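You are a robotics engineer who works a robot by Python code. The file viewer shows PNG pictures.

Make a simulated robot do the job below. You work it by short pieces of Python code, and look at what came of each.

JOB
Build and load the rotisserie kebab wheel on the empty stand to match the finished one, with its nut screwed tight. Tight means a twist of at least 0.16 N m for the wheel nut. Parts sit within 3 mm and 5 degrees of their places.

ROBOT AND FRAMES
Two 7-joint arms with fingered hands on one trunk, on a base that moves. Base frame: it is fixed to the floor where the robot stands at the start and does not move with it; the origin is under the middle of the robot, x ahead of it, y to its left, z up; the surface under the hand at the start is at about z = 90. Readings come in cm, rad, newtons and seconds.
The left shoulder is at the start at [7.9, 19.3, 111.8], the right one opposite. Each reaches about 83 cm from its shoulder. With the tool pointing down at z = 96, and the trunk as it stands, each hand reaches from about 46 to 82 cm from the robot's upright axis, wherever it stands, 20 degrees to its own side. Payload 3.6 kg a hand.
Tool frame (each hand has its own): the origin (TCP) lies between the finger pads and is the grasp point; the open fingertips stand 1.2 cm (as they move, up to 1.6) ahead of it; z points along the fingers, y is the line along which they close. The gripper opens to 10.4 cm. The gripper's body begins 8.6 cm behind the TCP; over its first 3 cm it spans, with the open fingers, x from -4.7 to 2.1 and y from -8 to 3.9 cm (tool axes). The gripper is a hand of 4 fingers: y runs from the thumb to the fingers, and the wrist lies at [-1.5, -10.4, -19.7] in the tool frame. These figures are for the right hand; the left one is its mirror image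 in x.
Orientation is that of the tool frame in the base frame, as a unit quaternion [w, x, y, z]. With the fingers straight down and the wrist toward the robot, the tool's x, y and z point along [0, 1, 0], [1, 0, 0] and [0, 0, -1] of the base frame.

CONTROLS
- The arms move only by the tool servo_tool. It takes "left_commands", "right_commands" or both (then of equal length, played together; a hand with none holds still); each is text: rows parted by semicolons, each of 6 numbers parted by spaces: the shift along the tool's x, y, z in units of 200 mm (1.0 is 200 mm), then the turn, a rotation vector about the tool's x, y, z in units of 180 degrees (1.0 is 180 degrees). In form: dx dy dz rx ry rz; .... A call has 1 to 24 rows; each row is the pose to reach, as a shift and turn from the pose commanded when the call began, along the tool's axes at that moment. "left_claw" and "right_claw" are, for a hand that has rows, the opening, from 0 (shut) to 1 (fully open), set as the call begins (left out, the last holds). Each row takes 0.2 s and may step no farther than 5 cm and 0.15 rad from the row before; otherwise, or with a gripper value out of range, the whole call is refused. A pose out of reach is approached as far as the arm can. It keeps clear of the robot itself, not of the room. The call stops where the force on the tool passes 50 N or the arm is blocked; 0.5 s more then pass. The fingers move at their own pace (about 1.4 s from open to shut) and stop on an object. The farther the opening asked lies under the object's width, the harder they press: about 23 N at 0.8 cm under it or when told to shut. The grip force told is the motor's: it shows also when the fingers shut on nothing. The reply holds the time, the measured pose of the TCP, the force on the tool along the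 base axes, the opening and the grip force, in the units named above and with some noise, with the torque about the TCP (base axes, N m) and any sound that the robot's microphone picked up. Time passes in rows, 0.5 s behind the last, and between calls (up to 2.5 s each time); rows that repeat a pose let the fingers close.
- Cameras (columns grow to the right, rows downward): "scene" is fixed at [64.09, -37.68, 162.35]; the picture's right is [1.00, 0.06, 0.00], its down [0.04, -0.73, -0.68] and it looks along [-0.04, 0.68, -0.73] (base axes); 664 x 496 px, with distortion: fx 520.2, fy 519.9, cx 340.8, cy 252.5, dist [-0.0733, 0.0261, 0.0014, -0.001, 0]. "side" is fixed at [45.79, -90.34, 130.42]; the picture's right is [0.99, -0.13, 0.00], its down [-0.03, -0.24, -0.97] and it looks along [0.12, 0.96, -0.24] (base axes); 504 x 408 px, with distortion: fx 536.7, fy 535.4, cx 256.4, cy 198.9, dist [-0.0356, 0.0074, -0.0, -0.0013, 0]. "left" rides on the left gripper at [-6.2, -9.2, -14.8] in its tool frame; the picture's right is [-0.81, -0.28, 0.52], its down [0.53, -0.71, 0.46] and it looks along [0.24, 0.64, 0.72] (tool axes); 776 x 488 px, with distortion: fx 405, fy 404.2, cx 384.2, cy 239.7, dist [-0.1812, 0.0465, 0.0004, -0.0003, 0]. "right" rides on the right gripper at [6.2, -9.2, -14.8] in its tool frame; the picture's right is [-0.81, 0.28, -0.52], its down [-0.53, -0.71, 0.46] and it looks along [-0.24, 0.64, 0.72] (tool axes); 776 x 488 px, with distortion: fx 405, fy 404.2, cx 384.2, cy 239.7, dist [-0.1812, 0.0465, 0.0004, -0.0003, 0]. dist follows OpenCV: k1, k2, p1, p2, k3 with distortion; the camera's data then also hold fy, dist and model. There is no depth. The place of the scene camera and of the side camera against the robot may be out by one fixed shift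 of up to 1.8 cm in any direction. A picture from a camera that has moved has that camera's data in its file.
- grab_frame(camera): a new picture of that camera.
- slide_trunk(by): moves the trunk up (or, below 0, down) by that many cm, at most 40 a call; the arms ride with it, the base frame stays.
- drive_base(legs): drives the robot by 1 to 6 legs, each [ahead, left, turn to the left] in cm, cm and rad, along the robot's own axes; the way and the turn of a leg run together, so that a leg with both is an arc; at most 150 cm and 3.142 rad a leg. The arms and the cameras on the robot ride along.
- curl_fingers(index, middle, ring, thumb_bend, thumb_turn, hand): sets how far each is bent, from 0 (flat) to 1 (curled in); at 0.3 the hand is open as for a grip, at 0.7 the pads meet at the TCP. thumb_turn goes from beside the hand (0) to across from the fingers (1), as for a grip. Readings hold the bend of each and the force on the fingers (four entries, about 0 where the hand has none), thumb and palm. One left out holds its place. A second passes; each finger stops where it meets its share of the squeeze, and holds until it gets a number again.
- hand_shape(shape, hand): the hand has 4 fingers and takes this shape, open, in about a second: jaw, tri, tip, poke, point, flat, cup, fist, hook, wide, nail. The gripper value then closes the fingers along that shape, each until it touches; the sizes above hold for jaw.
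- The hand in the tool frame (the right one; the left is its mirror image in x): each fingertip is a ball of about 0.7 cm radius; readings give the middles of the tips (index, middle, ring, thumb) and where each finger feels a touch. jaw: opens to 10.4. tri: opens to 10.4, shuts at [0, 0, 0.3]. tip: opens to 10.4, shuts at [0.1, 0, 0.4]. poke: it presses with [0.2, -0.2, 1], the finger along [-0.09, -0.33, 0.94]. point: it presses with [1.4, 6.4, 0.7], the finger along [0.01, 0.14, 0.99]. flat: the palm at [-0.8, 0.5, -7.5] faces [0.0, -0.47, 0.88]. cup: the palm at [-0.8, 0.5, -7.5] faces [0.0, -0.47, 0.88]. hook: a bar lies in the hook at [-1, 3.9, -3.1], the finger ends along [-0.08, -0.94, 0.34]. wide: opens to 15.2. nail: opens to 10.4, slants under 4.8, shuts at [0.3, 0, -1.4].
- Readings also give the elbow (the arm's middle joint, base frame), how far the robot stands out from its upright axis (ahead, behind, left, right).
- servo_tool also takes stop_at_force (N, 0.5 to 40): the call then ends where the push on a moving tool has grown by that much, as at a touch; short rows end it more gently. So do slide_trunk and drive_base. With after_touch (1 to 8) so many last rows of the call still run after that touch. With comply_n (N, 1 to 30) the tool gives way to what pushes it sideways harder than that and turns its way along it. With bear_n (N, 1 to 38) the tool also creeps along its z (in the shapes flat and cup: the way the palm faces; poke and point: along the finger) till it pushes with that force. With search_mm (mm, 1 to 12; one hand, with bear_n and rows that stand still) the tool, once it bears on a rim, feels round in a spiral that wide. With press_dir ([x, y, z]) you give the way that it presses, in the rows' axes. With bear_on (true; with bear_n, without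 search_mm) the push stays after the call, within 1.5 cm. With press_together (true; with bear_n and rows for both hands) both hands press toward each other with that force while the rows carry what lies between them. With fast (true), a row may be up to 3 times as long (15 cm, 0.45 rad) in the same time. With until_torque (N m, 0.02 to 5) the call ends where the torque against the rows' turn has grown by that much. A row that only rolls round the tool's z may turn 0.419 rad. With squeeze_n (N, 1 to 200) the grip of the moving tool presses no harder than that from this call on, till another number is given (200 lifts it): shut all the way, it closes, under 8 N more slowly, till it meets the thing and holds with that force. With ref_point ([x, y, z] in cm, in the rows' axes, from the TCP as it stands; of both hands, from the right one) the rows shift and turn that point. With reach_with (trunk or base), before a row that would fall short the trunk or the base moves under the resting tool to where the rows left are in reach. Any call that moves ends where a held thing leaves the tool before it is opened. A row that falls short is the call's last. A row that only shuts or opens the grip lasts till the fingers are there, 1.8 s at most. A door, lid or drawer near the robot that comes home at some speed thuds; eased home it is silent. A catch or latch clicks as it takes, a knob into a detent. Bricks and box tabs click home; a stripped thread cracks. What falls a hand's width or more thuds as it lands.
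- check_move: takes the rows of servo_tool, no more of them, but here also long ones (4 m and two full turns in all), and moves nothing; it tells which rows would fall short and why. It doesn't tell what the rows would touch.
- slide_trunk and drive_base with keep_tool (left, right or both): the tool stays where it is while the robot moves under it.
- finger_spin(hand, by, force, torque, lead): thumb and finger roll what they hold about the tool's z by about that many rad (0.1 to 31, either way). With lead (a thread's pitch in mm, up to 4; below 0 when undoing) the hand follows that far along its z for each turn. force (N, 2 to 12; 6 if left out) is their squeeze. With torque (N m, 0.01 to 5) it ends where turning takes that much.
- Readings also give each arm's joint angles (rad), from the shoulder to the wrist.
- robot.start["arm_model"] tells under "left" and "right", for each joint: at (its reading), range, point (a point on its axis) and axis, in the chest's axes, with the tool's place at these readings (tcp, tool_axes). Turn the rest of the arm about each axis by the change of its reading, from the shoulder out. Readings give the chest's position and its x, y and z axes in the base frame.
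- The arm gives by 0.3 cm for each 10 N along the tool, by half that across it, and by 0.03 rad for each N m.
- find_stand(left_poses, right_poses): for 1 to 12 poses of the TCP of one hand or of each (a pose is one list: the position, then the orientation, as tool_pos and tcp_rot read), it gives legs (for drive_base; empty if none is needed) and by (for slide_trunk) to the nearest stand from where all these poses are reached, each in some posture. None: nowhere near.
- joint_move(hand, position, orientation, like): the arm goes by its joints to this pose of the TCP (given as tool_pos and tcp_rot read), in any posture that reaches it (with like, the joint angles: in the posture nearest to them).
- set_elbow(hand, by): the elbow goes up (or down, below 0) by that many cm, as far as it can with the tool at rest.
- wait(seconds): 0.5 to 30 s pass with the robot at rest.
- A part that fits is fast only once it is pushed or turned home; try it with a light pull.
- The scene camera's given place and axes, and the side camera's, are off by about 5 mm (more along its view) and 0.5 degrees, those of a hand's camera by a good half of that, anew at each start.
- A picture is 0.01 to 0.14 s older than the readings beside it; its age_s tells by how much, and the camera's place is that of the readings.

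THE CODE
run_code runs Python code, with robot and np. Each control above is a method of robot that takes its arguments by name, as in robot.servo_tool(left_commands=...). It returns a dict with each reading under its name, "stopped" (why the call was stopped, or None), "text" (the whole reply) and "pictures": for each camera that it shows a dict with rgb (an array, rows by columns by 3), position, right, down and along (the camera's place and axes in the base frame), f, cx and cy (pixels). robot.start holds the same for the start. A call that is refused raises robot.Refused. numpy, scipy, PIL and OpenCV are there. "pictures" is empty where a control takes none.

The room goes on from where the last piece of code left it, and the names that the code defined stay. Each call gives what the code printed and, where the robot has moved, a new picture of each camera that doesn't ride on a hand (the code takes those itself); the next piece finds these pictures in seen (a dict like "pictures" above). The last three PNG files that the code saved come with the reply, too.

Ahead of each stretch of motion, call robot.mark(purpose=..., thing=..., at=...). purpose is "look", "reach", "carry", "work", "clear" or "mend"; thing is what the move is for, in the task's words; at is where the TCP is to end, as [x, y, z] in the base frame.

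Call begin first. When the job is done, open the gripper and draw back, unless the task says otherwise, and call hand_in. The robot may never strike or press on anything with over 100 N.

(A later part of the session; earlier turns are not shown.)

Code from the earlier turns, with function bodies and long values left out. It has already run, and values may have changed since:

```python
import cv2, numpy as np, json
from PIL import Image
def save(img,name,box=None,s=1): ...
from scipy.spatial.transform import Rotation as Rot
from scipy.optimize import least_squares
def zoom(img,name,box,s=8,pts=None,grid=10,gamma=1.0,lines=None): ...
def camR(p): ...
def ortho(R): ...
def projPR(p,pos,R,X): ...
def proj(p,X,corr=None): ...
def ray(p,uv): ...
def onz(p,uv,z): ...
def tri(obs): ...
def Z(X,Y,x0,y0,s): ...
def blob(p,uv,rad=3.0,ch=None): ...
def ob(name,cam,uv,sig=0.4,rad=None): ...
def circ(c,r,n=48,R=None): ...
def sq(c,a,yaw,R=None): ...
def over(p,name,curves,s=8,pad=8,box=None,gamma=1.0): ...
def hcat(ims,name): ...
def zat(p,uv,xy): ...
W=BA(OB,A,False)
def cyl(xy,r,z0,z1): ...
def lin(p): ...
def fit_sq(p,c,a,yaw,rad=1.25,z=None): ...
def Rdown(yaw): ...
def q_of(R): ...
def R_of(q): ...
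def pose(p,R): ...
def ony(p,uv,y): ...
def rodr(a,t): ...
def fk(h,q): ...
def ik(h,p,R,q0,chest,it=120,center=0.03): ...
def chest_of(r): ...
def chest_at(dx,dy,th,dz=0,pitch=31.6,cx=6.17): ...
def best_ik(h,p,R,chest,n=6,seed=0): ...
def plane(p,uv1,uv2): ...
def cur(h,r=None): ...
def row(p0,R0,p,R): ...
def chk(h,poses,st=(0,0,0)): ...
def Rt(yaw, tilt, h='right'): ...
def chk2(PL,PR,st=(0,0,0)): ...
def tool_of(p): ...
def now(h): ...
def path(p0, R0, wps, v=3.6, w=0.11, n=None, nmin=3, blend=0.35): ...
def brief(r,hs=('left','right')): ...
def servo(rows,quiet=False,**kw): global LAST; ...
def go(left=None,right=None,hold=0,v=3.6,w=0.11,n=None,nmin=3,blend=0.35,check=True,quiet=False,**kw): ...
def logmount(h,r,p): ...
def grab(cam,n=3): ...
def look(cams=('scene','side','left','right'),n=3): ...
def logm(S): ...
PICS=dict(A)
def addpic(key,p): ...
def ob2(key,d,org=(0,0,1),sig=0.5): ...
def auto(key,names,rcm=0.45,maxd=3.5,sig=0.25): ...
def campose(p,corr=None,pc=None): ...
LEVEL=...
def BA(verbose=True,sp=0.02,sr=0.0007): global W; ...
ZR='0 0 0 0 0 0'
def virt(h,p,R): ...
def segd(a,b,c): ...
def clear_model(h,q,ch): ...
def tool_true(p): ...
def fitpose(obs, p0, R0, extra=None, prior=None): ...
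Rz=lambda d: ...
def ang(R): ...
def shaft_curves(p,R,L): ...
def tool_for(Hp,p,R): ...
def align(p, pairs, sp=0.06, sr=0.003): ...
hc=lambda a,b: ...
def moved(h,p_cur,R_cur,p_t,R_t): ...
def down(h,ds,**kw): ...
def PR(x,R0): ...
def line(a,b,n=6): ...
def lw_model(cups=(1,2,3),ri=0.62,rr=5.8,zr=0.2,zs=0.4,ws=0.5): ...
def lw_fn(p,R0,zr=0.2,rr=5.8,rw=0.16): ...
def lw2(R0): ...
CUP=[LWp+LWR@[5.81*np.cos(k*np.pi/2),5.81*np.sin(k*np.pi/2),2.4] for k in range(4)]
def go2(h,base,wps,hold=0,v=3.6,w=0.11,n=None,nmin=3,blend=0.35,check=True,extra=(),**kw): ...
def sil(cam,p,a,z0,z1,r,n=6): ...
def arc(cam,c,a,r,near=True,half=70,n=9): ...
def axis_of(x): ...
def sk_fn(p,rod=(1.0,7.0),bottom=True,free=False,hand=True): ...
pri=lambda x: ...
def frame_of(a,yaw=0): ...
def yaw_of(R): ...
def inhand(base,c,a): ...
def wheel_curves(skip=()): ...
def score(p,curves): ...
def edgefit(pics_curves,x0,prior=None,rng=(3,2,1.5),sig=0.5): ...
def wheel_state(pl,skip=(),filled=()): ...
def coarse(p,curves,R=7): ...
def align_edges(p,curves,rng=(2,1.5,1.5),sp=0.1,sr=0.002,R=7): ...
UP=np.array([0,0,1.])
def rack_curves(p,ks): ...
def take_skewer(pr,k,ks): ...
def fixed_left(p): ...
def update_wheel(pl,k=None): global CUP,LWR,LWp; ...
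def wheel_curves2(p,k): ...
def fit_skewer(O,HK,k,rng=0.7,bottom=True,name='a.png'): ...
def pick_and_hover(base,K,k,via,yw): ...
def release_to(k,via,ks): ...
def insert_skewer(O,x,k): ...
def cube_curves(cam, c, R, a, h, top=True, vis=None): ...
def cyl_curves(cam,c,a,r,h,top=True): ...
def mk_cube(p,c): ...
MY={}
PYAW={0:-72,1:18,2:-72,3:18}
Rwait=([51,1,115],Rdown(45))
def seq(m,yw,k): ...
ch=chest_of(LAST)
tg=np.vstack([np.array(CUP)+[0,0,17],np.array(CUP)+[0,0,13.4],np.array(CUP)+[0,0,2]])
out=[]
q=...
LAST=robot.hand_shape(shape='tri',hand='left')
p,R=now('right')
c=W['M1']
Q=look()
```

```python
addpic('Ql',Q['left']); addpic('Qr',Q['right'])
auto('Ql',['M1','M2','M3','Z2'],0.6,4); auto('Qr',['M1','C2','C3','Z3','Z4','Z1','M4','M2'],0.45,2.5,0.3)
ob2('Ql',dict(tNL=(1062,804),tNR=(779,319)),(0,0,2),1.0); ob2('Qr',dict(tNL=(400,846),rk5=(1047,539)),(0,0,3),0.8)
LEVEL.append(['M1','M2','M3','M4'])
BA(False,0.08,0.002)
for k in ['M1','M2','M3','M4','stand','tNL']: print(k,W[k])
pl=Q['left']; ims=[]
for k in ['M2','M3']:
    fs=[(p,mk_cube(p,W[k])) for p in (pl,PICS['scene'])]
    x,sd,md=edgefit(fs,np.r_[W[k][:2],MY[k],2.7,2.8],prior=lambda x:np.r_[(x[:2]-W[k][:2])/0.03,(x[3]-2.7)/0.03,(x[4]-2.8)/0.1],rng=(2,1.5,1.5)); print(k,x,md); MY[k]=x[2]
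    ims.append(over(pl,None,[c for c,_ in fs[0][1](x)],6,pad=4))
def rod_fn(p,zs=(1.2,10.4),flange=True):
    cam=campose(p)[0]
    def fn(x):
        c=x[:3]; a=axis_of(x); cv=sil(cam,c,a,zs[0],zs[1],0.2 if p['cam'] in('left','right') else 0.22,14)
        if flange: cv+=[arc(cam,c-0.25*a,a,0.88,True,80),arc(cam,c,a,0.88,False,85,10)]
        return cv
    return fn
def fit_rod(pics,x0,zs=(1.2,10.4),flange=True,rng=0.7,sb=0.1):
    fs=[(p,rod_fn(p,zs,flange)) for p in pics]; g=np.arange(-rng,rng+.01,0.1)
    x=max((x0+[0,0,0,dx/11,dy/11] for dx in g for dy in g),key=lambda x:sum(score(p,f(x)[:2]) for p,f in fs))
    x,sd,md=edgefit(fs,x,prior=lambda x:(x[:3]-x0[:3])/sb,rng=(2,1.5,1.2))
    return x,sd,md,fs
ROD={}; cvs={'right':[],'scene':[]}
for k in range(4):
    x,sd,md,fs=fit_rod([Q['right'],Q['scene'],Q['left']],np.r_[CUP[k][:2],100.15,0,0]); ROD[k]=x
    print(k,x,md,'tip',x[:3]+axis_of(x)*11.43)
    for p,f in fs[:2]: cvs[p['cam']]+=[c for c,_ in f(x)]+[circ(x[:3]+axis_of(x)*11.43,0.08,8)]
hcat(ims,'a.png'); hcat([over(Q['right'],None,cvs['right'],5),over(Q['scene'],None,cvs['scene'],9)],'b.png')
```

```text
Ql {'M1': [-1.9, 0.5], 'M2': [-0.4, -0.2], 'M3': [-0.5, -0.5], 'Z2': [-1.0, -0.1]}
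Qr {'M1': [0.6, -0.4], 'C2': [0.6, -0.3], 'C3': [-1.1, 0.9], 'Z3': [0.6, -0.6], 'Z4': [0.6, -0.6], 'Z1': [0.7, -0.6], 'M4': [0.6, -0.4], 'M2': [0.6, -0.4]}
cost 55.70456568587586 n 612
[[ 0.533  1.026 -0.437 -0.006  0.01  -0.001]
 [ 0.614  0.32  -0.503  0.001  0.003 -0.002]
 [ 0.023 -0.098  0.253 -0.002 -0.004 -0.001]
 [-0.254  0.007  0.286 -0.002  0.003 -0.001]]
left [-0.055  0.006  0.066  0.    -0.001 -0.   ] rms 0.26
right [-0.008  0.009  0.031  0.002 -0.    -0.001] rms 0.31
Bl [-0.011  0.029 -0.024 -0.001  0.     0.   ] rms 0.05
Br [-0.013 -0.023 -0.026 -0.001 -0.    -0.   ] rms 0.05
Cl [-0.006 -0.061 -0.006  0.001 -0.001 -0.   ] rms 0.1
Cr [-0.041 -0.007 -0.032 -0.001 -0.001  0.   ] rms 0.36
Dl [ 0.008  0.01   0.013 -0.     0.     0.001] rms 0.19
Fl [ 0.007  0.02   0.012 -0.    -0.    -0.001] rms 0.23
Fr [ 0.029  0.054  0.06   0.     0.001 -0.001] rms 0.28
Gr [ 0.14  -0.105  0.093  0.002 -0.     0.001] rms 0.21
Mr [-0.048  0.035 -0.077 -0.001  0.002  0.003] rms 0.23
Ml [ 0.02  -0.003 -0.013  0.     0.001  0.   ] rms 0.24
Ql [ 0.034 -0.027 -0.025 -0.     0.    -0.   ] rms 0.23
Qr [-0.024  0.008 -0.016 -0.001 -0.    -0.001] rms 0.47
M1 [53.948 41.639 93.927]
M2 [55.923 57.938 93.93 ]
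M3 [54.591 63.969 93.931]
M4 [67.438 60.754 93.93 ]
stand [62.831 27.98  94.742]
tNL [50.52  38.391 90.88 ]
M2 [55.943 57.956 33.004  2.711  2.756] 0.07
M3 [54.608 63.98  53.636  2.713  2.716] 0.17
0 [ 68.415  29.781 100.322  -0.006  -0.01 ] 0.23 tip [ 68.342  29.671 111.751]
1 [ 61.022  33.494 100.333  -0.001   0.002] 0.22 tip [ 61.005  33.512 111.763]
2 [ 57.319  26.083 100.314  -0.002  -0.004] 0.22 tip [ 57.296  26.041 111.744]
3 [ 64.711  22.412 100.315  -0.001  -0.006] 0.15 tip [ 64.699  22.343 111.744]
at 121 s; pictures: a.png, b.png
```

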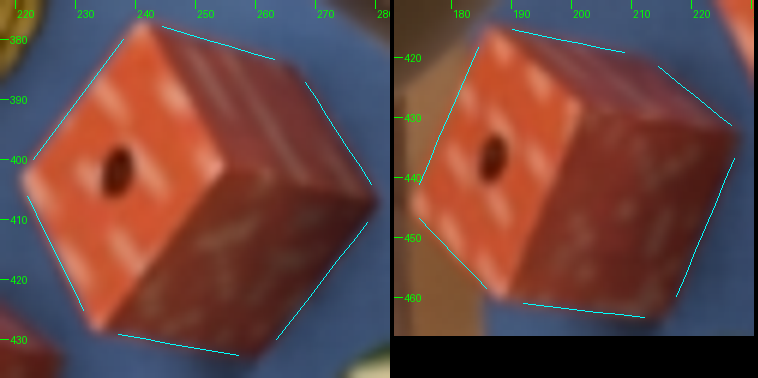

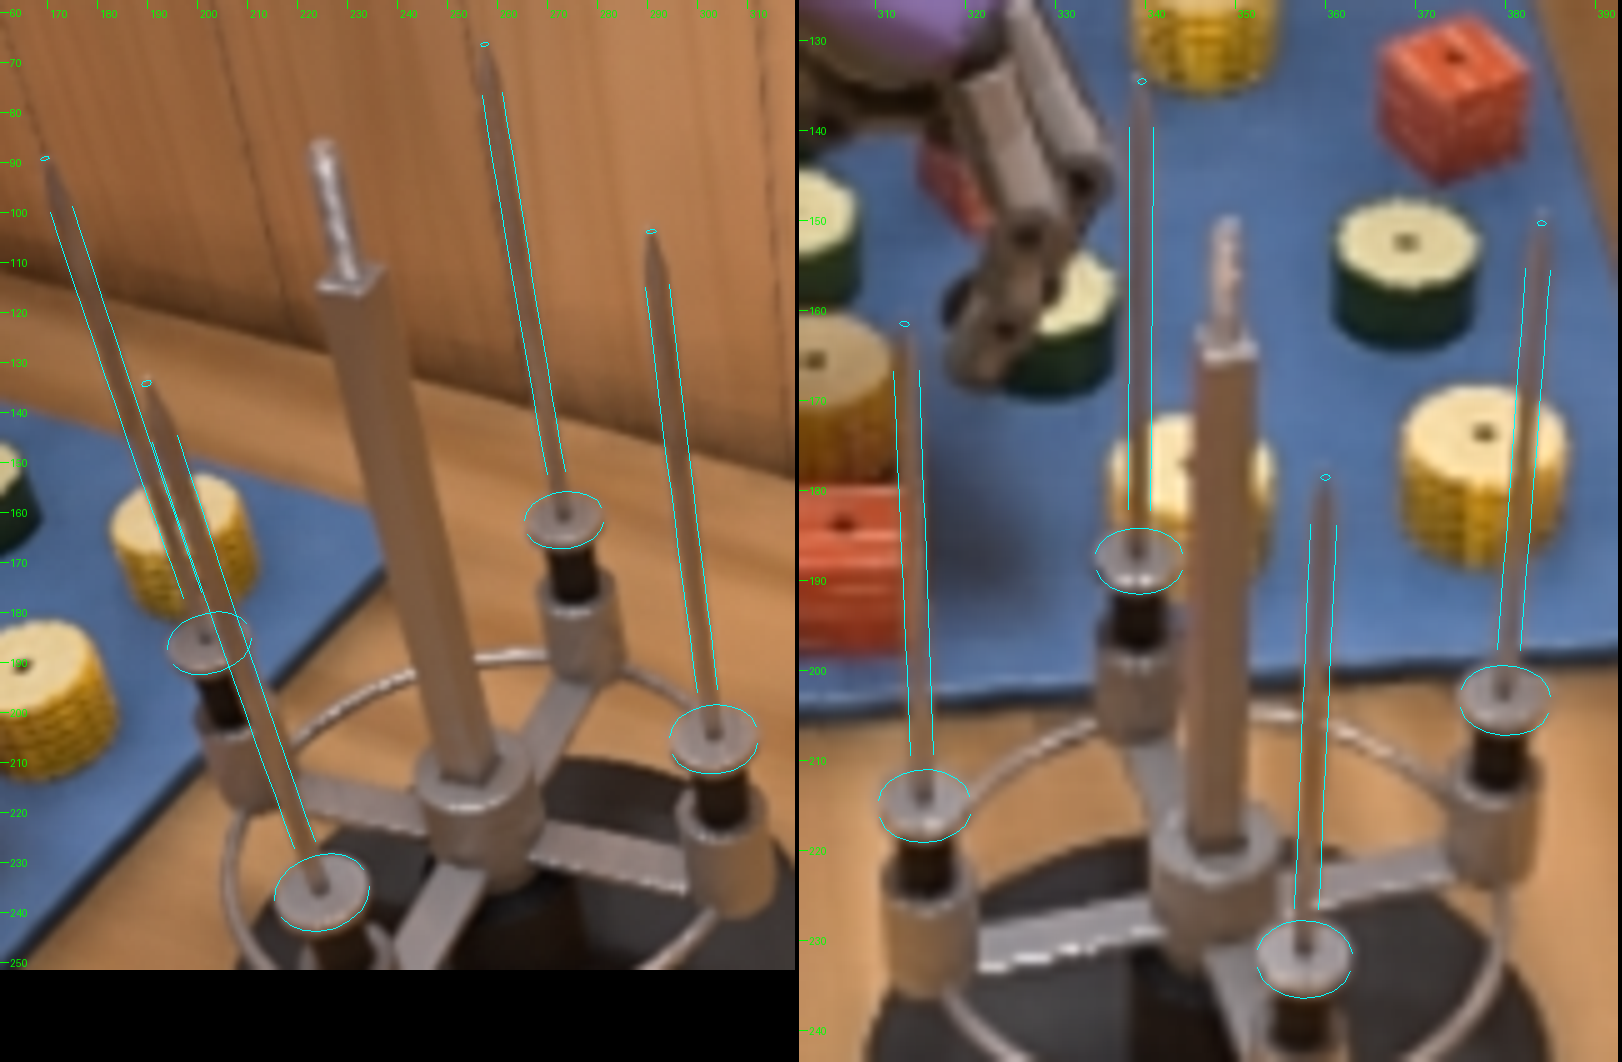

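```python
FOOD=dict(M=dict(h=2.7,w=2.71,dz=0.4,name='meat cube'),Z=dict(h=2.15,w=3.33,dz=0.4,name='zucchini slice'),C=dict(h=2.65,w=3.6,dz=0.5,name='corn piece'))
def tip_of(k): return ROD[k][:3]+axis_of(ROD[k])*11.43
def pick_food(m,base,yw,k,pyaw,squeeze=8):
    f=FOOD[m[0]]; c=W[m]; pg=np.array([c[0],c[1],c[2]-f['dz']])+Rdown(yw)@[-0.03,0,0]; Rg=Rdown(yw); t=tip_of(k)
    robot.mark(purpose='reach',thing=f['name'],at=pg.tolist())
    r=go2('left',base,[(pg+[0,0,2.5],Rg),(pg,Rg)],v=1.8,hold=1,blend=0.25)
    if r is None or r['stopped']: return None
    G0=grab('left',2)
    robot.mark(purpose='carry',thing=f['name'],at=[t[0],t[1],105])
    r=servo({'left':[ZR,ZR]},left_claw=0.0,squeeze_n=squeeze); print(LAST['left_fingertips'],LAST.get('left_touch'))
    if abs(LAST['left_width']-f['w'])>0.6: print('odd width'); return None
    G1=grab('left',2)
    zh=t[2]+1.2+f['h']-f['dz']; zc=112.6+1.3+f['h']-f['dz']; d=t[:2]-pg[:2]; L=np.linalg.norm(d)
    # rise to the clear height before coming within 11 cm of the shaft
    s=np.linspace(0,1,50); dist=np.linalg.norm(pg[:2]+s[:,None]*d-W['stand'][:2],axis=1); s1=s[np.argmax(dist<11.5)]
    p1=np.r_[pg[:2]+s1*d,zc]
    wps=[(pg+[0,0,6],Rg),(p1+[0,0,0.5],Rdown(yw+(pyaw-yw)*0.7)),([t[0],t[1],zc+0.3],Rdown(pyaw)),([t[0],t[1],zh],Rdown(pyaw))]
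    r=go2('left',(pg,Rg),wps,v=3.4,hold=1,blend=0.25)
    O=look(('left','right','scene')); O['G0'],O['G1']=G0,G1; logm(O)
    return O
O=pick_food('M1',tool_true(Q['left']),MY['M1'],3,18.4)
hcat([zoom(O[k],None,(320,240,480,430),3,grid=20) for k in ('G0','G1','left')],'a.png')
hcat([zoom(O['right'],None,(230,20,350,230),5,grid=20),zoom(O['scene'],None,(330,125,390,240),9)],'b.png')
```

```text
left pos [53.79, 41.41, 93.53] F [-0.4, -0.4, 0.9] M [0.03, 0.0, -0.03] w 3.99 grip 0.2 ff [0.1, 0.1, 0.0, 0.0, 0.0, 0.1] q [-0.75, 1.78, 0.74, 2.29, 0.68, -0.97, 1.38] elb [25.37, 61.67, 124.16]
t 122.7 stopped None ["left joints allow a turn about the tool's z of: [3.84, -1.92]"]
left pos [53.78, 41.42, 93.54] F [0.2, -0.2, -0.2] M [0.01, 0.01, -0.02] w 2.23 grip 8.0 ff [4.3, 3.3, 0.0, 0.1, 7.6, 0.0] q [-0.75, 1.78, 0.74, 2.29, 0.68, -0.97, 1.38] elb [25.37, 61.67, 124.16]
t 124.4 stopped None ["left joints allow a turn about the tool's z of: [3.84, -1.92]"]
[[-0.9, 1.65, 0.38], [0.92, 1.76, 0.39], [2.5, -0.71, -6.08], [0.04, -2.07, 0.27]] [[-0.88, 1.11, 0.35], [0.84, 1.16, 0.41], None, [0.01, -1.48, 0.3]]
left pos [64.7, 22.1, 114.95] F [-0.1, -0.3, -0.7] M [0.01, 0.03, -0.03] w 2.2 grip 7.5 ff [4.1, 3.2, 0.0, 0.1, 7.4, 0.0] q [-0.74, 2.56, 1.4, 1.83, 1.3, -1.54, 1.55] elb [41.91, 46.32, 134.49]
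t 128.1 stopped None ["left joints allow a turn about the tool's z of: [1.92, 0.0]"]
at 128 s; pictures: scene, side, a.png, b.png
```

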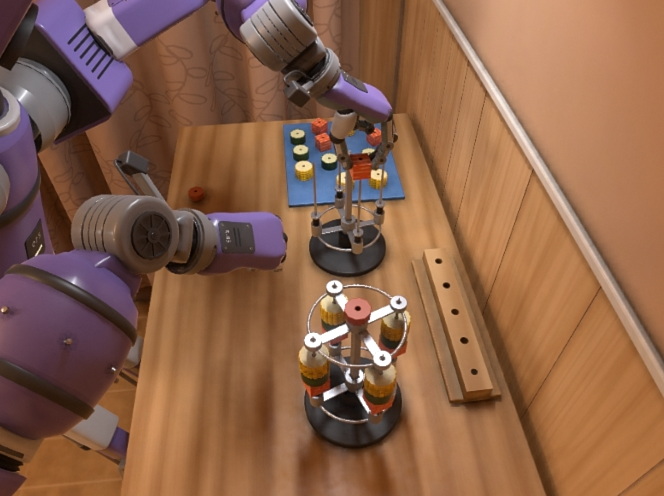

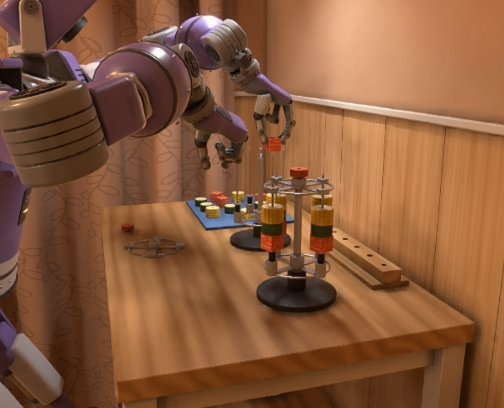

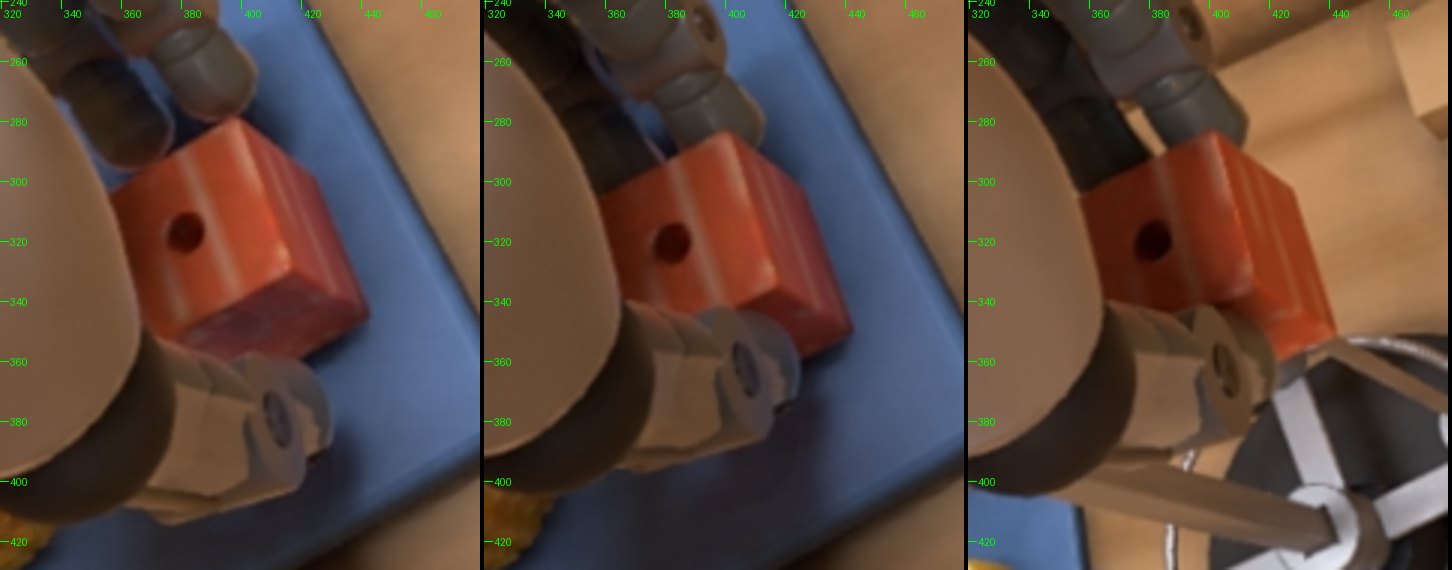

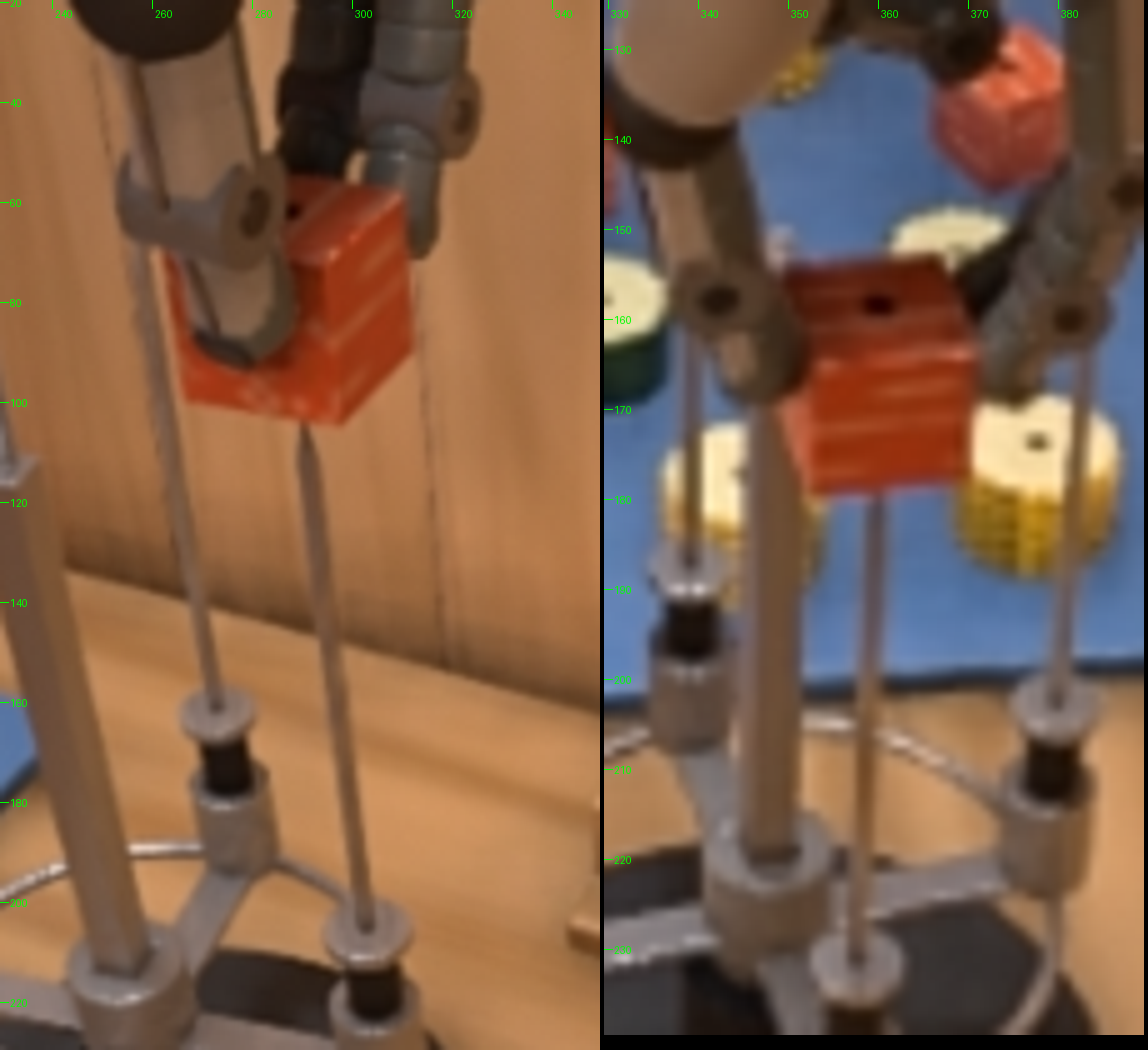

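```python
PR_REF=PICS['Qr']
def fixed_right(p):
    for k in ('position','right','down','along','R0'): p[k]=PR_REF[k]
    p['pc']=PR_REF['pc'].copy()
    g=lambda q:cv2.GaussianBlur(q['rgb'].astype(np.float32).mean(2),(0,0),1)
    sh=[]; boxes=[(335,155,415,215),(200,275,330,312),(105,262,165,292)]
    for (x0,y0,x1,y1) in boxes:
        w=np.eye(2,3,dtype=np.float32)
        a,b=g(PR_REF)[y0:y1,x0:x1],g(p)[y0:y1,x0:x1]
        try: cc,w=cv2.findTransformECC(np.log(a+10),np.log(b+10),w,cv2.MOTION_TRANSLATION,(3,60,1e-5))
        except cv2.error: cc=0
        sh.append((w[:,2].copy(),cc))
    use=[i for i in range(3) if sh[i][1]>0.95]
    cen=[((b[0]+b[2])/2,(b[1]+b[3])/2) for b in boxes]
    X=[onz(PR_REF,cen[i],[93.6,90.8,90.8][i]) for i in use]; uv=proj(PR_REF,X)+np.array([sh[i][0] for i in use]); pc0=p['pc'].copy()
    def res(x):
        pos,R=campose(p,None,pc0+x); return np.r_[(projPR(p,pos,R,X)-uv).ravel()/0.1,x[:3]/0.03,x[3:]/0.001]
    p['pc']=pc0+least_squares(res,np.zeros(6),x_scale=[.03]*3+[.001]*3).x
    print('right shift',[(np.round(s.astype(float),2).tolist(),round(c,3)) for s,c in sh])
    return p
HM=np.zeros((488,776),np.uint8)
cv2.fillPoly(HM,[np.array([(0,192),(60,192),(165,157),(240,126),(290,130),(312,155),(375,185),(415,250),(440,290),(458,350),(440,395),(385,415),(330,422),(238,345),(128,460),(122,488),(0,488)])],1)
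FM=np.zeros((488,776),np.uint8)   # thumb only, for edges of a held piece
cv2.fillPoly(FM,[np.array([(0,192),(240,126),(300,160),(300,235),(335,260),(358,295),(368,338),(400,338),(425,350),(428,385),(385,415),(330,422),(122,488),(0,488)])],1)
STACK={k:0.0 for k in range(4)}
def upd_rod(O,k,pics=('right','scene'),rng=0.5):
    z0=STACK[k]+(1.2 if STACK[k]==0 else 0.8)
    x,sd,md,fs=fit_rod([O[c] for c in pics],ROD[k],(z0,9.6 if k==CURK else 10.4),STACK[k]==0,rng,0.03); ROD[k]=x; return fs,md
def food_fn(p,kind,R0):
    cam=campose(p)[0]; f=FOOD[kind]
    def fn(x):
        c,R=PR(x,R0)
        cv=cube_curves(cam,c,R,2.71,f['h'],top=False) if kind=='M' else cyl_curves(cam,c,R[:,2],f['w']/2,f['h'],top=(kind=='Z' and p['cam']=='left'))
        if p['cam']=='left': cv+=[(circ(c,0.29,24,R),0)]
        return cv
    return fn
def fit_food(O,kind,k,name='a.png',rng=0.5):
    global CURK; CURK=k
    pr,ps,pl=fixed_right(O['right']),O['scene'],O['left']; f=FOOD[kind]; mds=[]
    for j in range(4):
        fs,md=upd_rod(O,j); mds.append(md)
        if j==k: fsk=fs
    pl['mask']=HM; cam=campose(pl)[0]; wc=[]
    for j in range(4):
        c,a=ROD[j][:3],axis_of(ROD[j]); wc+=sil(cam,c,a,STACK[j]+1.0,10.4,0.2,14)
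        if STACK[j]==0: wc+=[arc(cam,c-0.25*a,a,0.88,True,80),arc(cam,c,a,0.88,False,85,10)]
    wc+=[(circ([*W['stand'][:2],90.7],7.08,60),0)] if False else []
    vis=lambda P:(lambda uv:(uv[:,0]>2)&(uv[:,0]<773)&(uv[:,1]>2)&(uv[:,1]<485)&(HM[np.clip(uv[:,1].astype(int),0,487),np.clip(uv[:,0].astype(int),0,775)]==0))(proj(pl,P))
    wc=[(c[vis(c)],0) for c,_ in wc if vis(c).sum()>=3]
    print('left align',align_edges(pl,wc,R=5) if wc else None,'rods',mds); pl['mask']=FM
    tp,tR=tool_true(pl); R0=tR@Rdown(0).T
    uv=blob(pl,proj(pl,tp+tR@[0,-0.15,-f['dz']])[0],14); uv=blob(pl,uv,10)
    o,d=ray(pl,uv); d=d[0]; t=((tp-o)@tR[:,2]-f['dz'])/(d@tR[:,2]); c0=o+t*d
    fs=[(p,food_fn(p,kind,R0)) for p in (pl,pr,ps)]
    x0=max((np.r_[c0+d*s,0,0,0] for s in np.arange(-.4,.41,.1)),key=lambda x:sum(score(p,g(x)) for p,g in fs[1:]))
    x,sd,md=edgefit(fs,x0,prior=lambda x:np.r_[x[3:5]/0.01,x[5]/(0.05 if kind=='M' else 0.001),(x[:3]-c0)/0.2],rng=(2.5,2,1.5,1.5))
    c,R=PR(x,R0); b=c-R[:,2]*f['h']; t=tip_of(k)
    print('food',c,ang(R),md,'c-c0',c-c0,'bottom-tip',b-t,'rod tilt',ROD[k][3:5])
    mk=[circ(t,0.06,8),circ(b,0.29,16,R)]
    hcat([over(pl,None,[q for q,_ in fs[0][1](x)+wc]+mk,2),over(pr,None,[q for q,_ in fs[1][1](x)+fsk[0][1](ROD[k])]+mk,5),over(ps,None,[q for q,_ in fs[2][1](x)+fsk[1][1](ROD[k])]+mk,9)],name)
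    return c,R
fc,fR=fit_food(O,'M',3)
```

```text
Traceback (most recent call last):
  File "code74", line 40, in fit_food
    pr,ps,pl=fixed_right(O['right']),O['scene'],O['left']; f=FOOD[kind]; mds=[]
             ~~~~~~~~~~~^^^^^^^^^^^^
  File "code74", line 16, in fixed_right
    X=[onz(PR_REF,cen[i],[93.6,90.8,90.8][i]) for i in use]; uv=proj(PR_REF,X)+np.array([sh[i][0] for i in use]); pc0=p['pc'].copy()
                                                                ~~~~^^^^^^^^^^
  File "code5", line 18, in proj
    pos,R=campose(p,corr); return projPR(p,pos,R,X)
                                  ~~~~~~^^^^^^^^^^^
  File "code5", line 12, in projPR
    X=np.atleast_2d(np.array(X,float)); Y=(X-pos)@R.T
                                           ~^~~~
ValueError: operands could not be broadcast together with shapes (1,0) (3,)
at 128 s; pictures: none, as the robot has not moved
```

```python
def stand_curves(cam,x=None):
    x=SB if x is None else x
    return [arc(cam,np.r_[x[0],x[1],x[2]],UP,x[4],True,80,30),arc(cam,np.r_[x[0],x[1],x[3]],UP,x[4],False,95,30)]
fs=[(PICS[k],(lambda cam:lambda x:stand_curves(cam,x))(campose(PICS[k])[0])) for k in ['scene','left','right','Fl','Ml','Ql','Qr']]
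SB,sd,md=edgefit(fs,np.r_[W['stand'][:2],90.2,91.1,7.1],rng=(3,2,1.5)); print(SB,sd,md)
camr=campose(PR_REF)[0]; RH=[]
for uv in [Z(1126,534,0,0,3),Z(1244,568,0,0,3)]:
    RH.append(onz(PR_REF,blob(PR_REF,uv,7),93.7))
print(RH)
REFC=stand_curves(camr)+[(circ(c,0.58,20),0) for c in RH]
PR_REF.pop('mask',None); q=dict(PR_REF); 
def rel_align(p,ref,curves):
    # same fit on the reference and on the new picture, so that model errors cancel
    out=[]
    for q in (ref,p):
        t=dict(q)
        for k in ('position','right','down','along','R0'): t[k]=ref[k]
        t['pc']=ref['pc'].copy(); pos0,R0=campose(t); pc0=t['pc'].copy()
        def fn(x):
            pos1,R1=campose(t,None,pc0+x); M_=R1.T@R0
            return [((c-pos1)@M_+pos0,pol) for c,pol in curves]
        x,sd,md=edgefit([(t,fn)],np.zeros(6),prior=lambda x:np.r_[x[:3]/0.04,x[3:]/0.001]*2,rng=(3.5,2,1.5)); out.append(x)
    for k in ('position','right','down','along','R0'): p[k]=ref[k]
    p['pc']=ref['pc']+out[1]-out[0]; return out[1]-out[0],md
def fixed_right(p):
    d,md=rel_align(p,PR_REF,REFC); print('right shift px',(proj(p,W['stand'])-proj(PR_REF,W['stand'])).round(2),md); return p
fc,fR=fit_food(O,'M',3)
```

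```text
[62.832 27.963 90.327 91.161  7.194] [0.005 0.005 0.018 0.014 0.007] 0.13
[array([79.046, 22.579, 93.7  ]), array([79.992, 17.159, 93.7  ])]
right shift px [[-0.26  0.35]] 0.13
left align (array([-2.5,  1. ]), array([ 0.106, -0.054, -0.026,  0.001,  0.001, -0.001]), 0.3) rods [0.2, 0.23, 0.2, 0.19]
food [ 64.631  22.28  115.468] [13.81  0.86 -0.57] 0.36 c-c0 [-0.01  -0.05   0.019] bottom-tip [-0.11  -0.104  1.028] rod tilt [ 0.001 -0.004]
at 128 s; pictures: a.png
```

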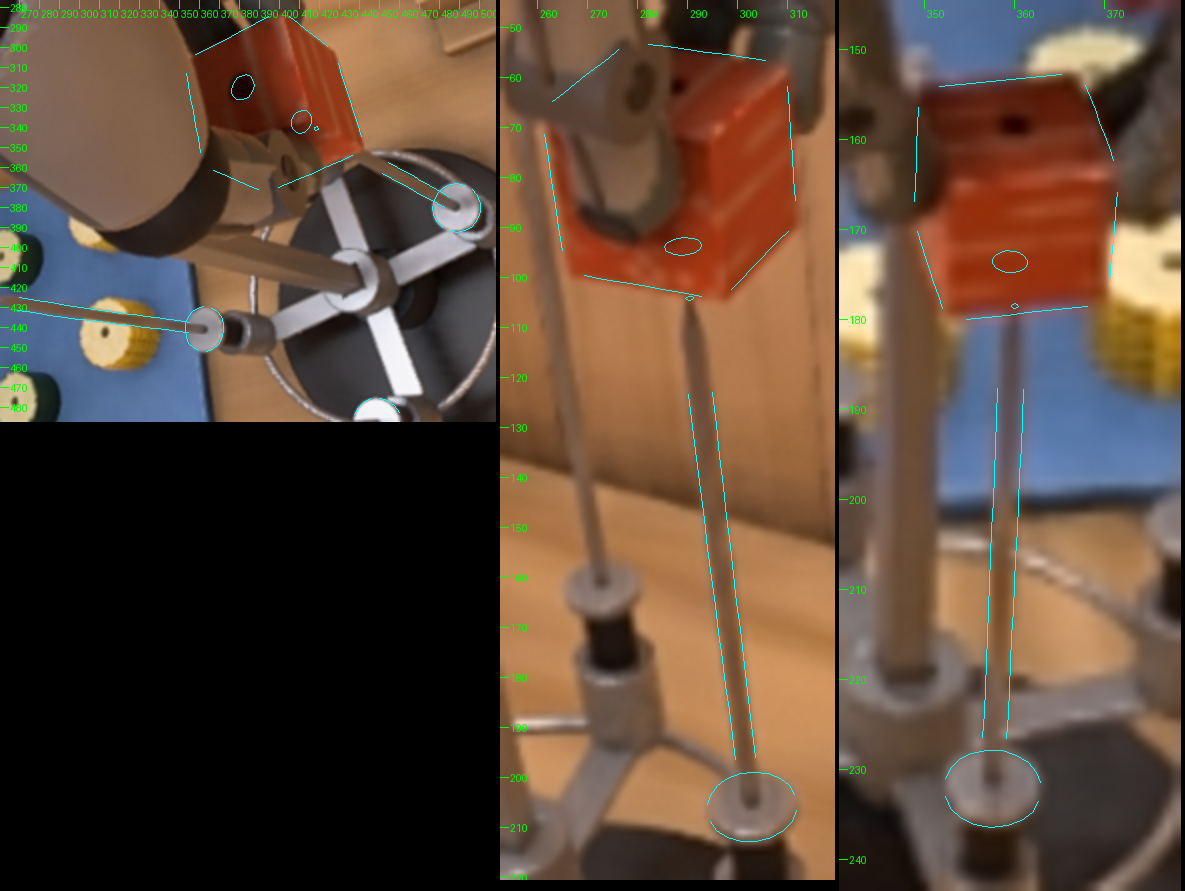

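```python
print(STACK,FOOD,PYAW,MY)
print(fc,yaw_of(fR) if 'fR' in globals() else None)
print(now('left'))
```

```text
{0: 0.0, 1: 0.0, 2: 0.0, 3: 0.0} {'M': {'h': 2.7, 'w': 2.71, 'dz': 0.4, 'name': 'meat cube'}, 'Z': {'h': 2.15, 'w': 3.33, 'dz': 0.4, 'name': 'zucchini slice'}, 'C': {'h': 2.65, 'w': 3.6, 'dz': 0.5, 'name': 'corn piece'}} {0: -72, 1: 18, 2: -72, 3: 18} {'M1': np.float64(6.623768367843903), 'M2': np.float64(33.0037456886564), 'M3': np.float64(53.636302338846775), 'M4': np.float64(33.58321269955989)}
[ 64.631  22.28  115.468] 103.80400924628735
(array([ 64.696,  22.304, 115.065]), array([[-0.316,  0.949, -0.006],
       [ 0.949,  0.316,  0.   ],
       [ 0.002, -0.006, -1.   ]]))
at 128 s; pictures: none, as the robot has not moved
```

```python
O=look(('left','right','scene','side'))
fc,fR=fit_food(O,'M',3)
Image.fromarray(O['left']['rgb']).save('b.png'); Image.fromarray(O['right']['rgb']).save('c.png')
```

```text
right shift px [[-0.27  0.35]] 0.13
left align (array([-2.,  1.]), array([ 0.106, -0.052, -0.028,  0.001,  0.001, -0.001]), 0.3) rods [0.19, 0.18, 0.2, 0.18]
food [ 64.629  22.279 115.469] [13.84  0.88 -0.57] 0.34 c-c0 [-0.009 -0.05   0.02 ] bottom-tip [-0.118 -0.107  1.03 ] rod tilt [ 0.002 -0.004]
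at 128 s; pictures: a.png, b.png, c.png
```

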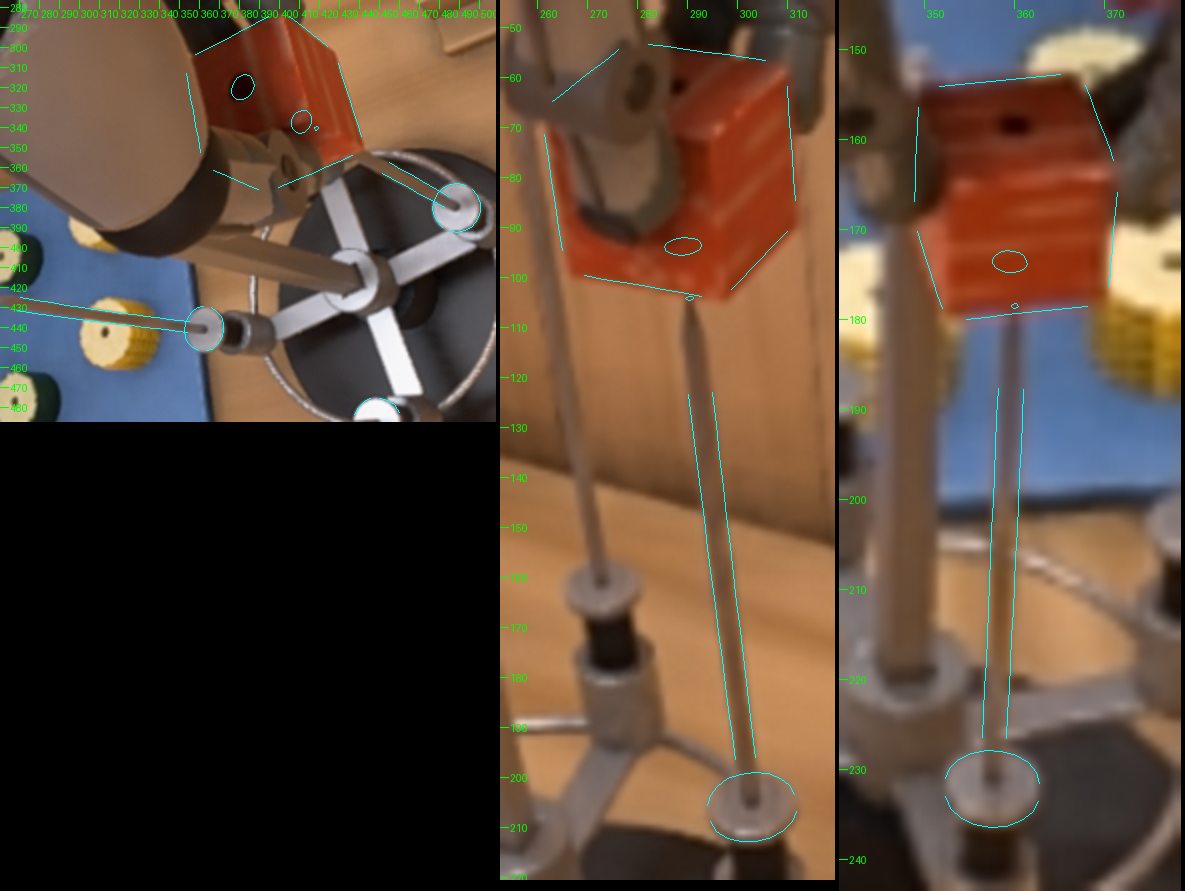

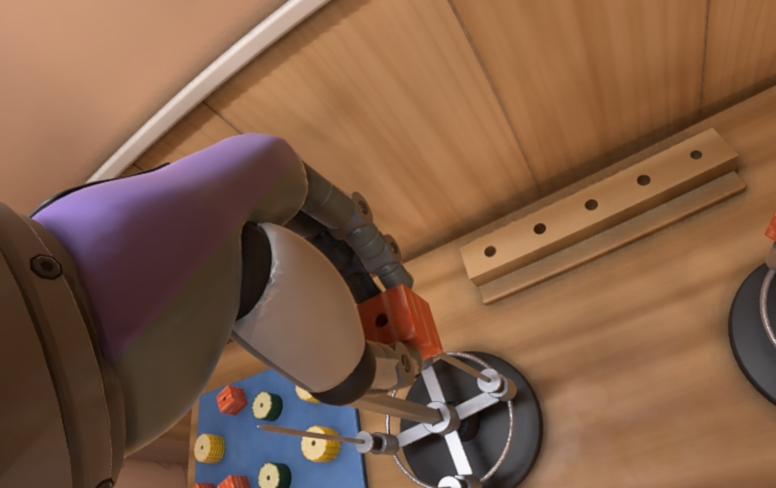

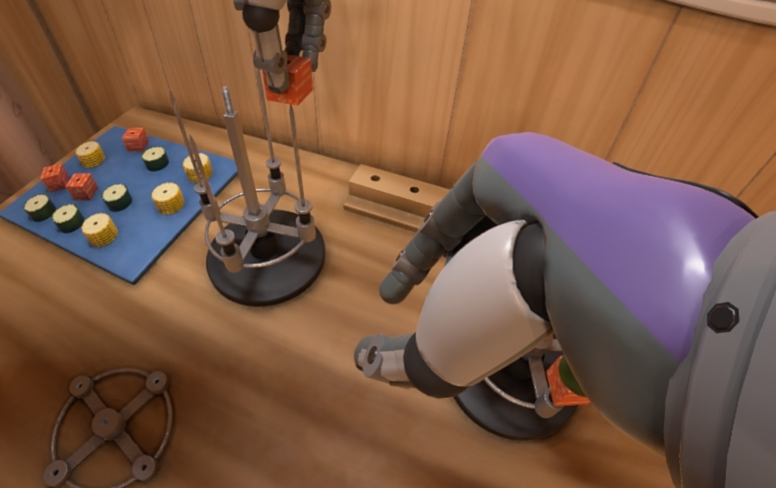

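```python
def thread_food(O,c,R,kind,k,dyaw=0.0,zt=104.5,F=3.0):
    f=FOOD[kind]; base=tool_true(O['left']); tp,tR=base
    H=(tR.T@(c-tp),tR.T@R); a=axis_of(ROD[k]); o=ROD[k][:3]
    Rg=frame_of(a,0)@frame_of(R[:,2],0).T@R; Rg=Rot.from_rotvec(a*np.radians(dyaw)).as_matrix()@Rg
    on=lambda z:o+a*(z-o[2])/a[2]
    ztop=max(zt+(c[2]-tp[2]),o[2]+STACK[k]+f['h']-0.05)
    z0=c[2]; tipz=tip_of(k)[2]
    zs=[z0-0.2,z0-0.45,tipz+f['h']+0.2,tipz+f['h']-0.15,tipz+f['h']-0.6]
    zs+=list(np.linspace(zs[-1],ztop,int(np.ceil((zs[-1]-ztop)/0.9))+1)[1:])
    PP=[tool_for(H,on(z),Rg) for z in zs]
    rows=[row(*base,p,Rr) for p,Rr in PP]
    t=robot.check_move(left_commands='; '.join(rows))['text']
    if 'fall short' in t: print('NOT MOVED',t); return None
    print('corr',(on(z0)-c).round(2),'end',PP[-1][0].round(2))
    robot.mark(purpose='carry',thing=f['name'],at=PP[-1][0].tolist())
    return servo({'left':rows},stop_at_force=F)
r=thread_food(O,fc,fR,'M',3,dyaw=4.0)
O2=look(('left','right','scene','side'))
hcat([zoom(O2['right'],None,(150,0,380,310),3,grid=0),zoom(O2['left'],None,(250,200,560,488),3,grid=0)],'a.png')
```

```text
NOT MOVED left hand would fall short: row 3, 4, 5 (row 3: joint 2 at its end (1 is at the shoulder); short by 0.5 cm and 0.017 rad; another posture of the arm reaches the last pose; with reach_with the robot looks for a place from which the rows are in reach)
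left fingertips at the last pose, as now bent (base frame): [[66.7, 22.2, 104.2], [66.2, 23.8, 104.2], [63.4, 24.4, 111.2], [62.8, 21.7, 104.3]]
at 128 s; pictures: scene, side, a.png
```

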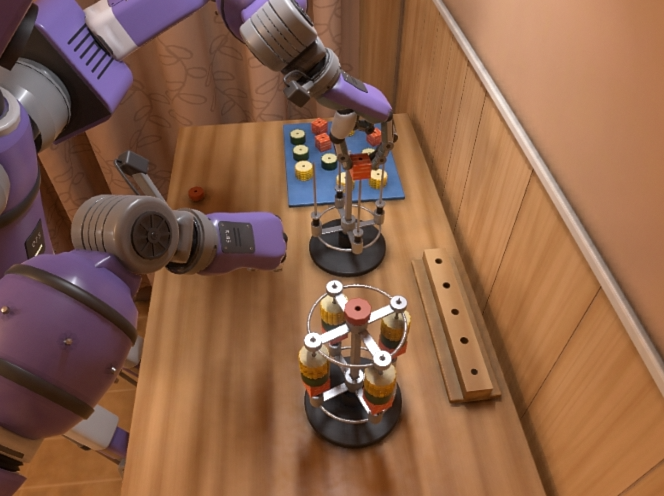

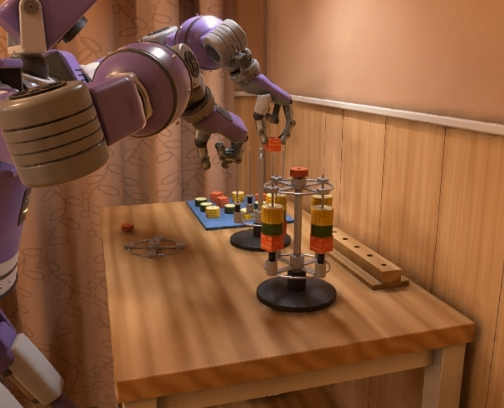

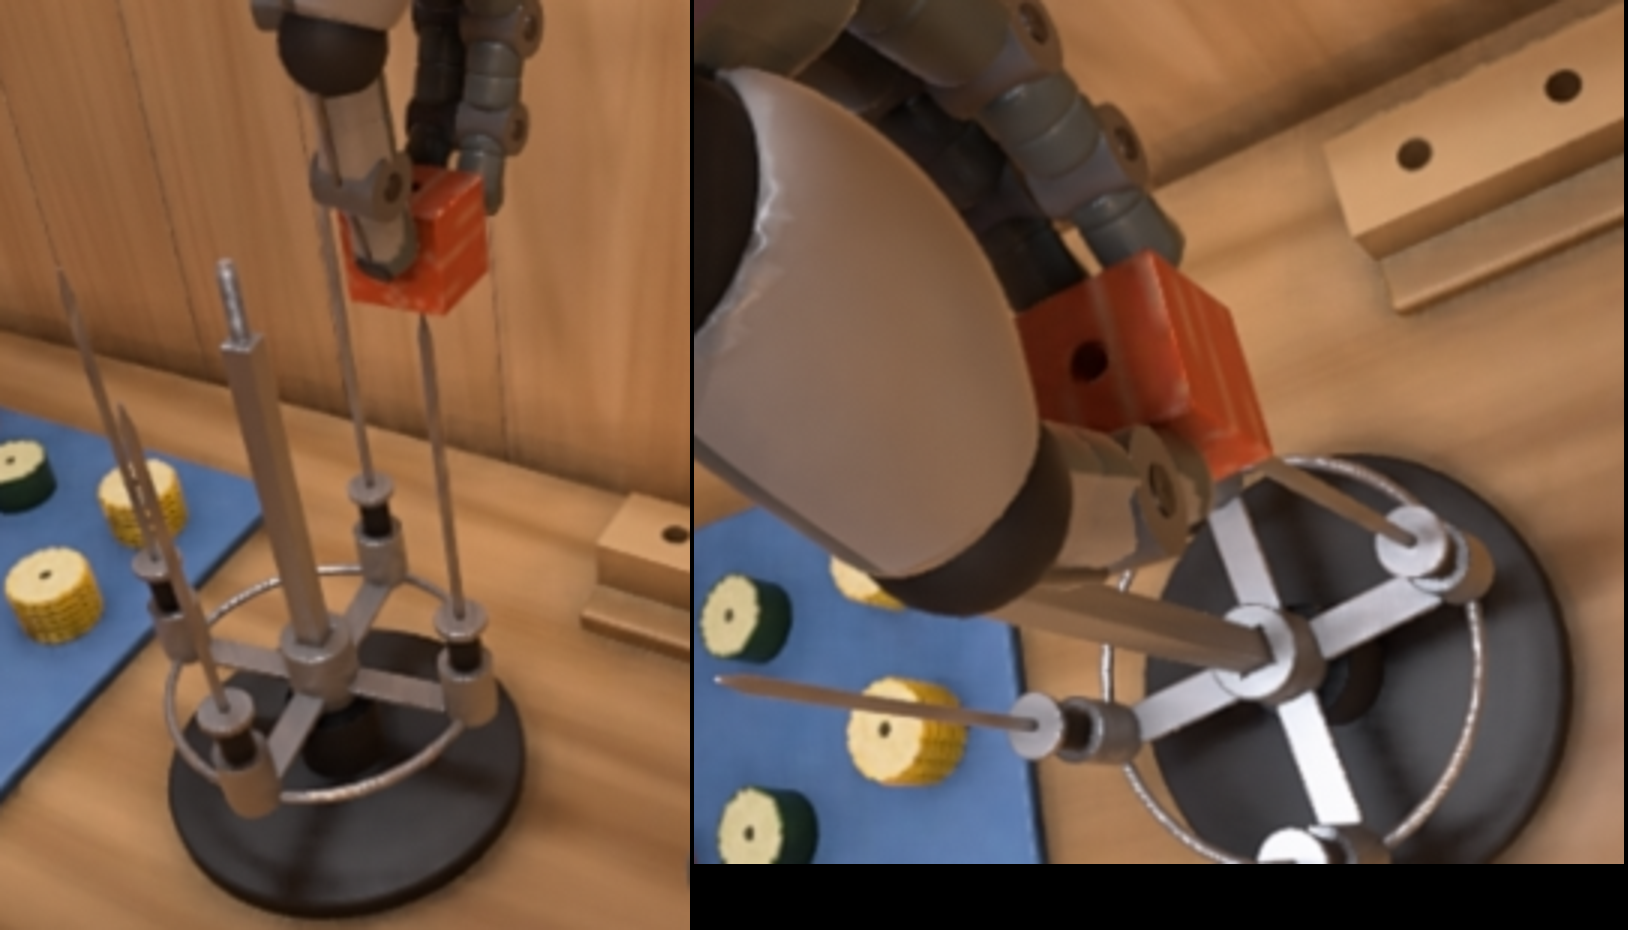

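```python
def thread_rows(O,c,R,kind,k,dyaw=0.0,zt=104.5,late=True,d0=0.0):
    f=FOOD[kind]; base=tool_true(O['left']); tp,tR=base
    H=(tR.T@(c-tp),tR.T@R); a=axis_of(ROD[k]); o=ROD[k][:3]
    Rg=frame_of(a,0)@frame_of(R[:,2],0).T@R
    on=lambda z:o+a*(z-o[2])/a[2]
    ztop=max(zt+(c[2]-tp[2]),o[2]+STACK[k]+f['h']-0.05)
    z0=c[2]; tipz=tip_of(k)[2]
    zs=[z0-0.2,z0-0.45,tipz+f['h']+0.2,tipz+f['h']-0.15,tipz+f['h']-0.6]
    zs+=list(np.linspace(zs[-1],ztop,int(np.ceil((zs[-1]-ztop)/0.9))+1)[1:])
    n=len(zs); fr=np.clip((np.arange(n)-5)/max(n-7,1),0,1) if late else np.clip((np.arange(n)+1)/2,0,1)
    PP=[tool_for(H,on(z),Rot.from_rotvec(a*np.radians(d0+(dyaw-d0)*u)).as_matrix()@Rg) for z,u in zip(zs,fr)]
    return [row(*base,p,Rr) for p,Rr in PP],PP,on(z0)-c
for dy,late,d0 in [(0,True,0),(4,True,0),(4,True,-2),(2,False,0)]:
    rows,PP,cc=thread_rows(O,fc,fR,'M',3,dy,late=late,d0=d0)
    print(dy,late,d0,robot.check_move(left_commands='; '.join(rows))['text'][:330])
print(LAST['left_joint angles'],LAST['left_elbow'])
print([j['range'] for j in robot.start['arm_model']['left']['joints']] if 'joints' in robot.start['arm_model']['left'] else robot.start['arm_model']['left'])
```

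```text
0 True 0 every row is in reach
left fingertips at the last pose, as now bent (base frame): [[66.7, 22.0, 104.2], [66.3, 23.7, 104.2], [63.6, 24.5, 111.2], [62.8, 21.8, 104.3]]
4 True 0 every row is in reach
left fingertips at the last pose, as now bent (base frame): [[66.7, 22.2, 104.2], [66.2, 23.8, 104.2], [63.4, 24.4, 111.2], [62.8, 21.7, 104.3]]
4 True -2 every row is in reach
left fingertips at the last pose, as now bent (base frame): [[66.7, 22.2, 104.2], [66.2, 23.8, 104.2], [63.4, 24.4, 111.2], [62.8, 21.7, 104.3]]
2 False 0 every row is in reach
left fingertips at the last pose, as now bent (base frame): [[66.7, 22.1, 104.2], [66.2, 23.7, 104.2], [63.5, 24.4, 111.2], [62.8, 21.7, 104.3]]
[-0.74, 2.559, 1.4, 1.829, 1.304, -1.536, 1.548] [41.91, 46.32, 134.49]
{'at': [0.69639, 1.74428, 0.662, 1.81584, 1.75667, -1.68145, 0.35116], 'range': [[-1.15192, 2.96706], [-0.40143, 2.56563], [-2.56563, 2.56563], [0.03491, 2.51327], [-2.86234, 2.86234], [-2.00713, 2.00713], [-3.00197, 3.00197]], 'point': [[2.0, 12.46, 0.0], [2.0, 19.26, 0.0], [0.96, 28.48, 1.24], [-0.82, 49.68, 6.96], [1.2, 49.24, 16.4], [5.85, 42.55, 34.21], [10.97, 42.55, 32.21]], 'axis': [[0.0, -1.0, 0.0], [0.7672, 0.0, 0.6414], [0.1108, -0.985, -0.1325], [0.9699, 0.1362, -0.2018], [-0.2372, 0.3419, -0.9093], [-0.1253, -0.939, -0.3203], [-0.9312, -0.0001, 0.3644]], 'slides': [False, False, False, False, False, False, False], 'tcp': [25.09, 41.05, 22.89], 'tool_axes': [[0.0, 1.0, 0.0], [0.8514, 0.0, 0.5244], [0.5244, 0.0, -0.8514]]}
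at 128 s; pictures: scene, side
```

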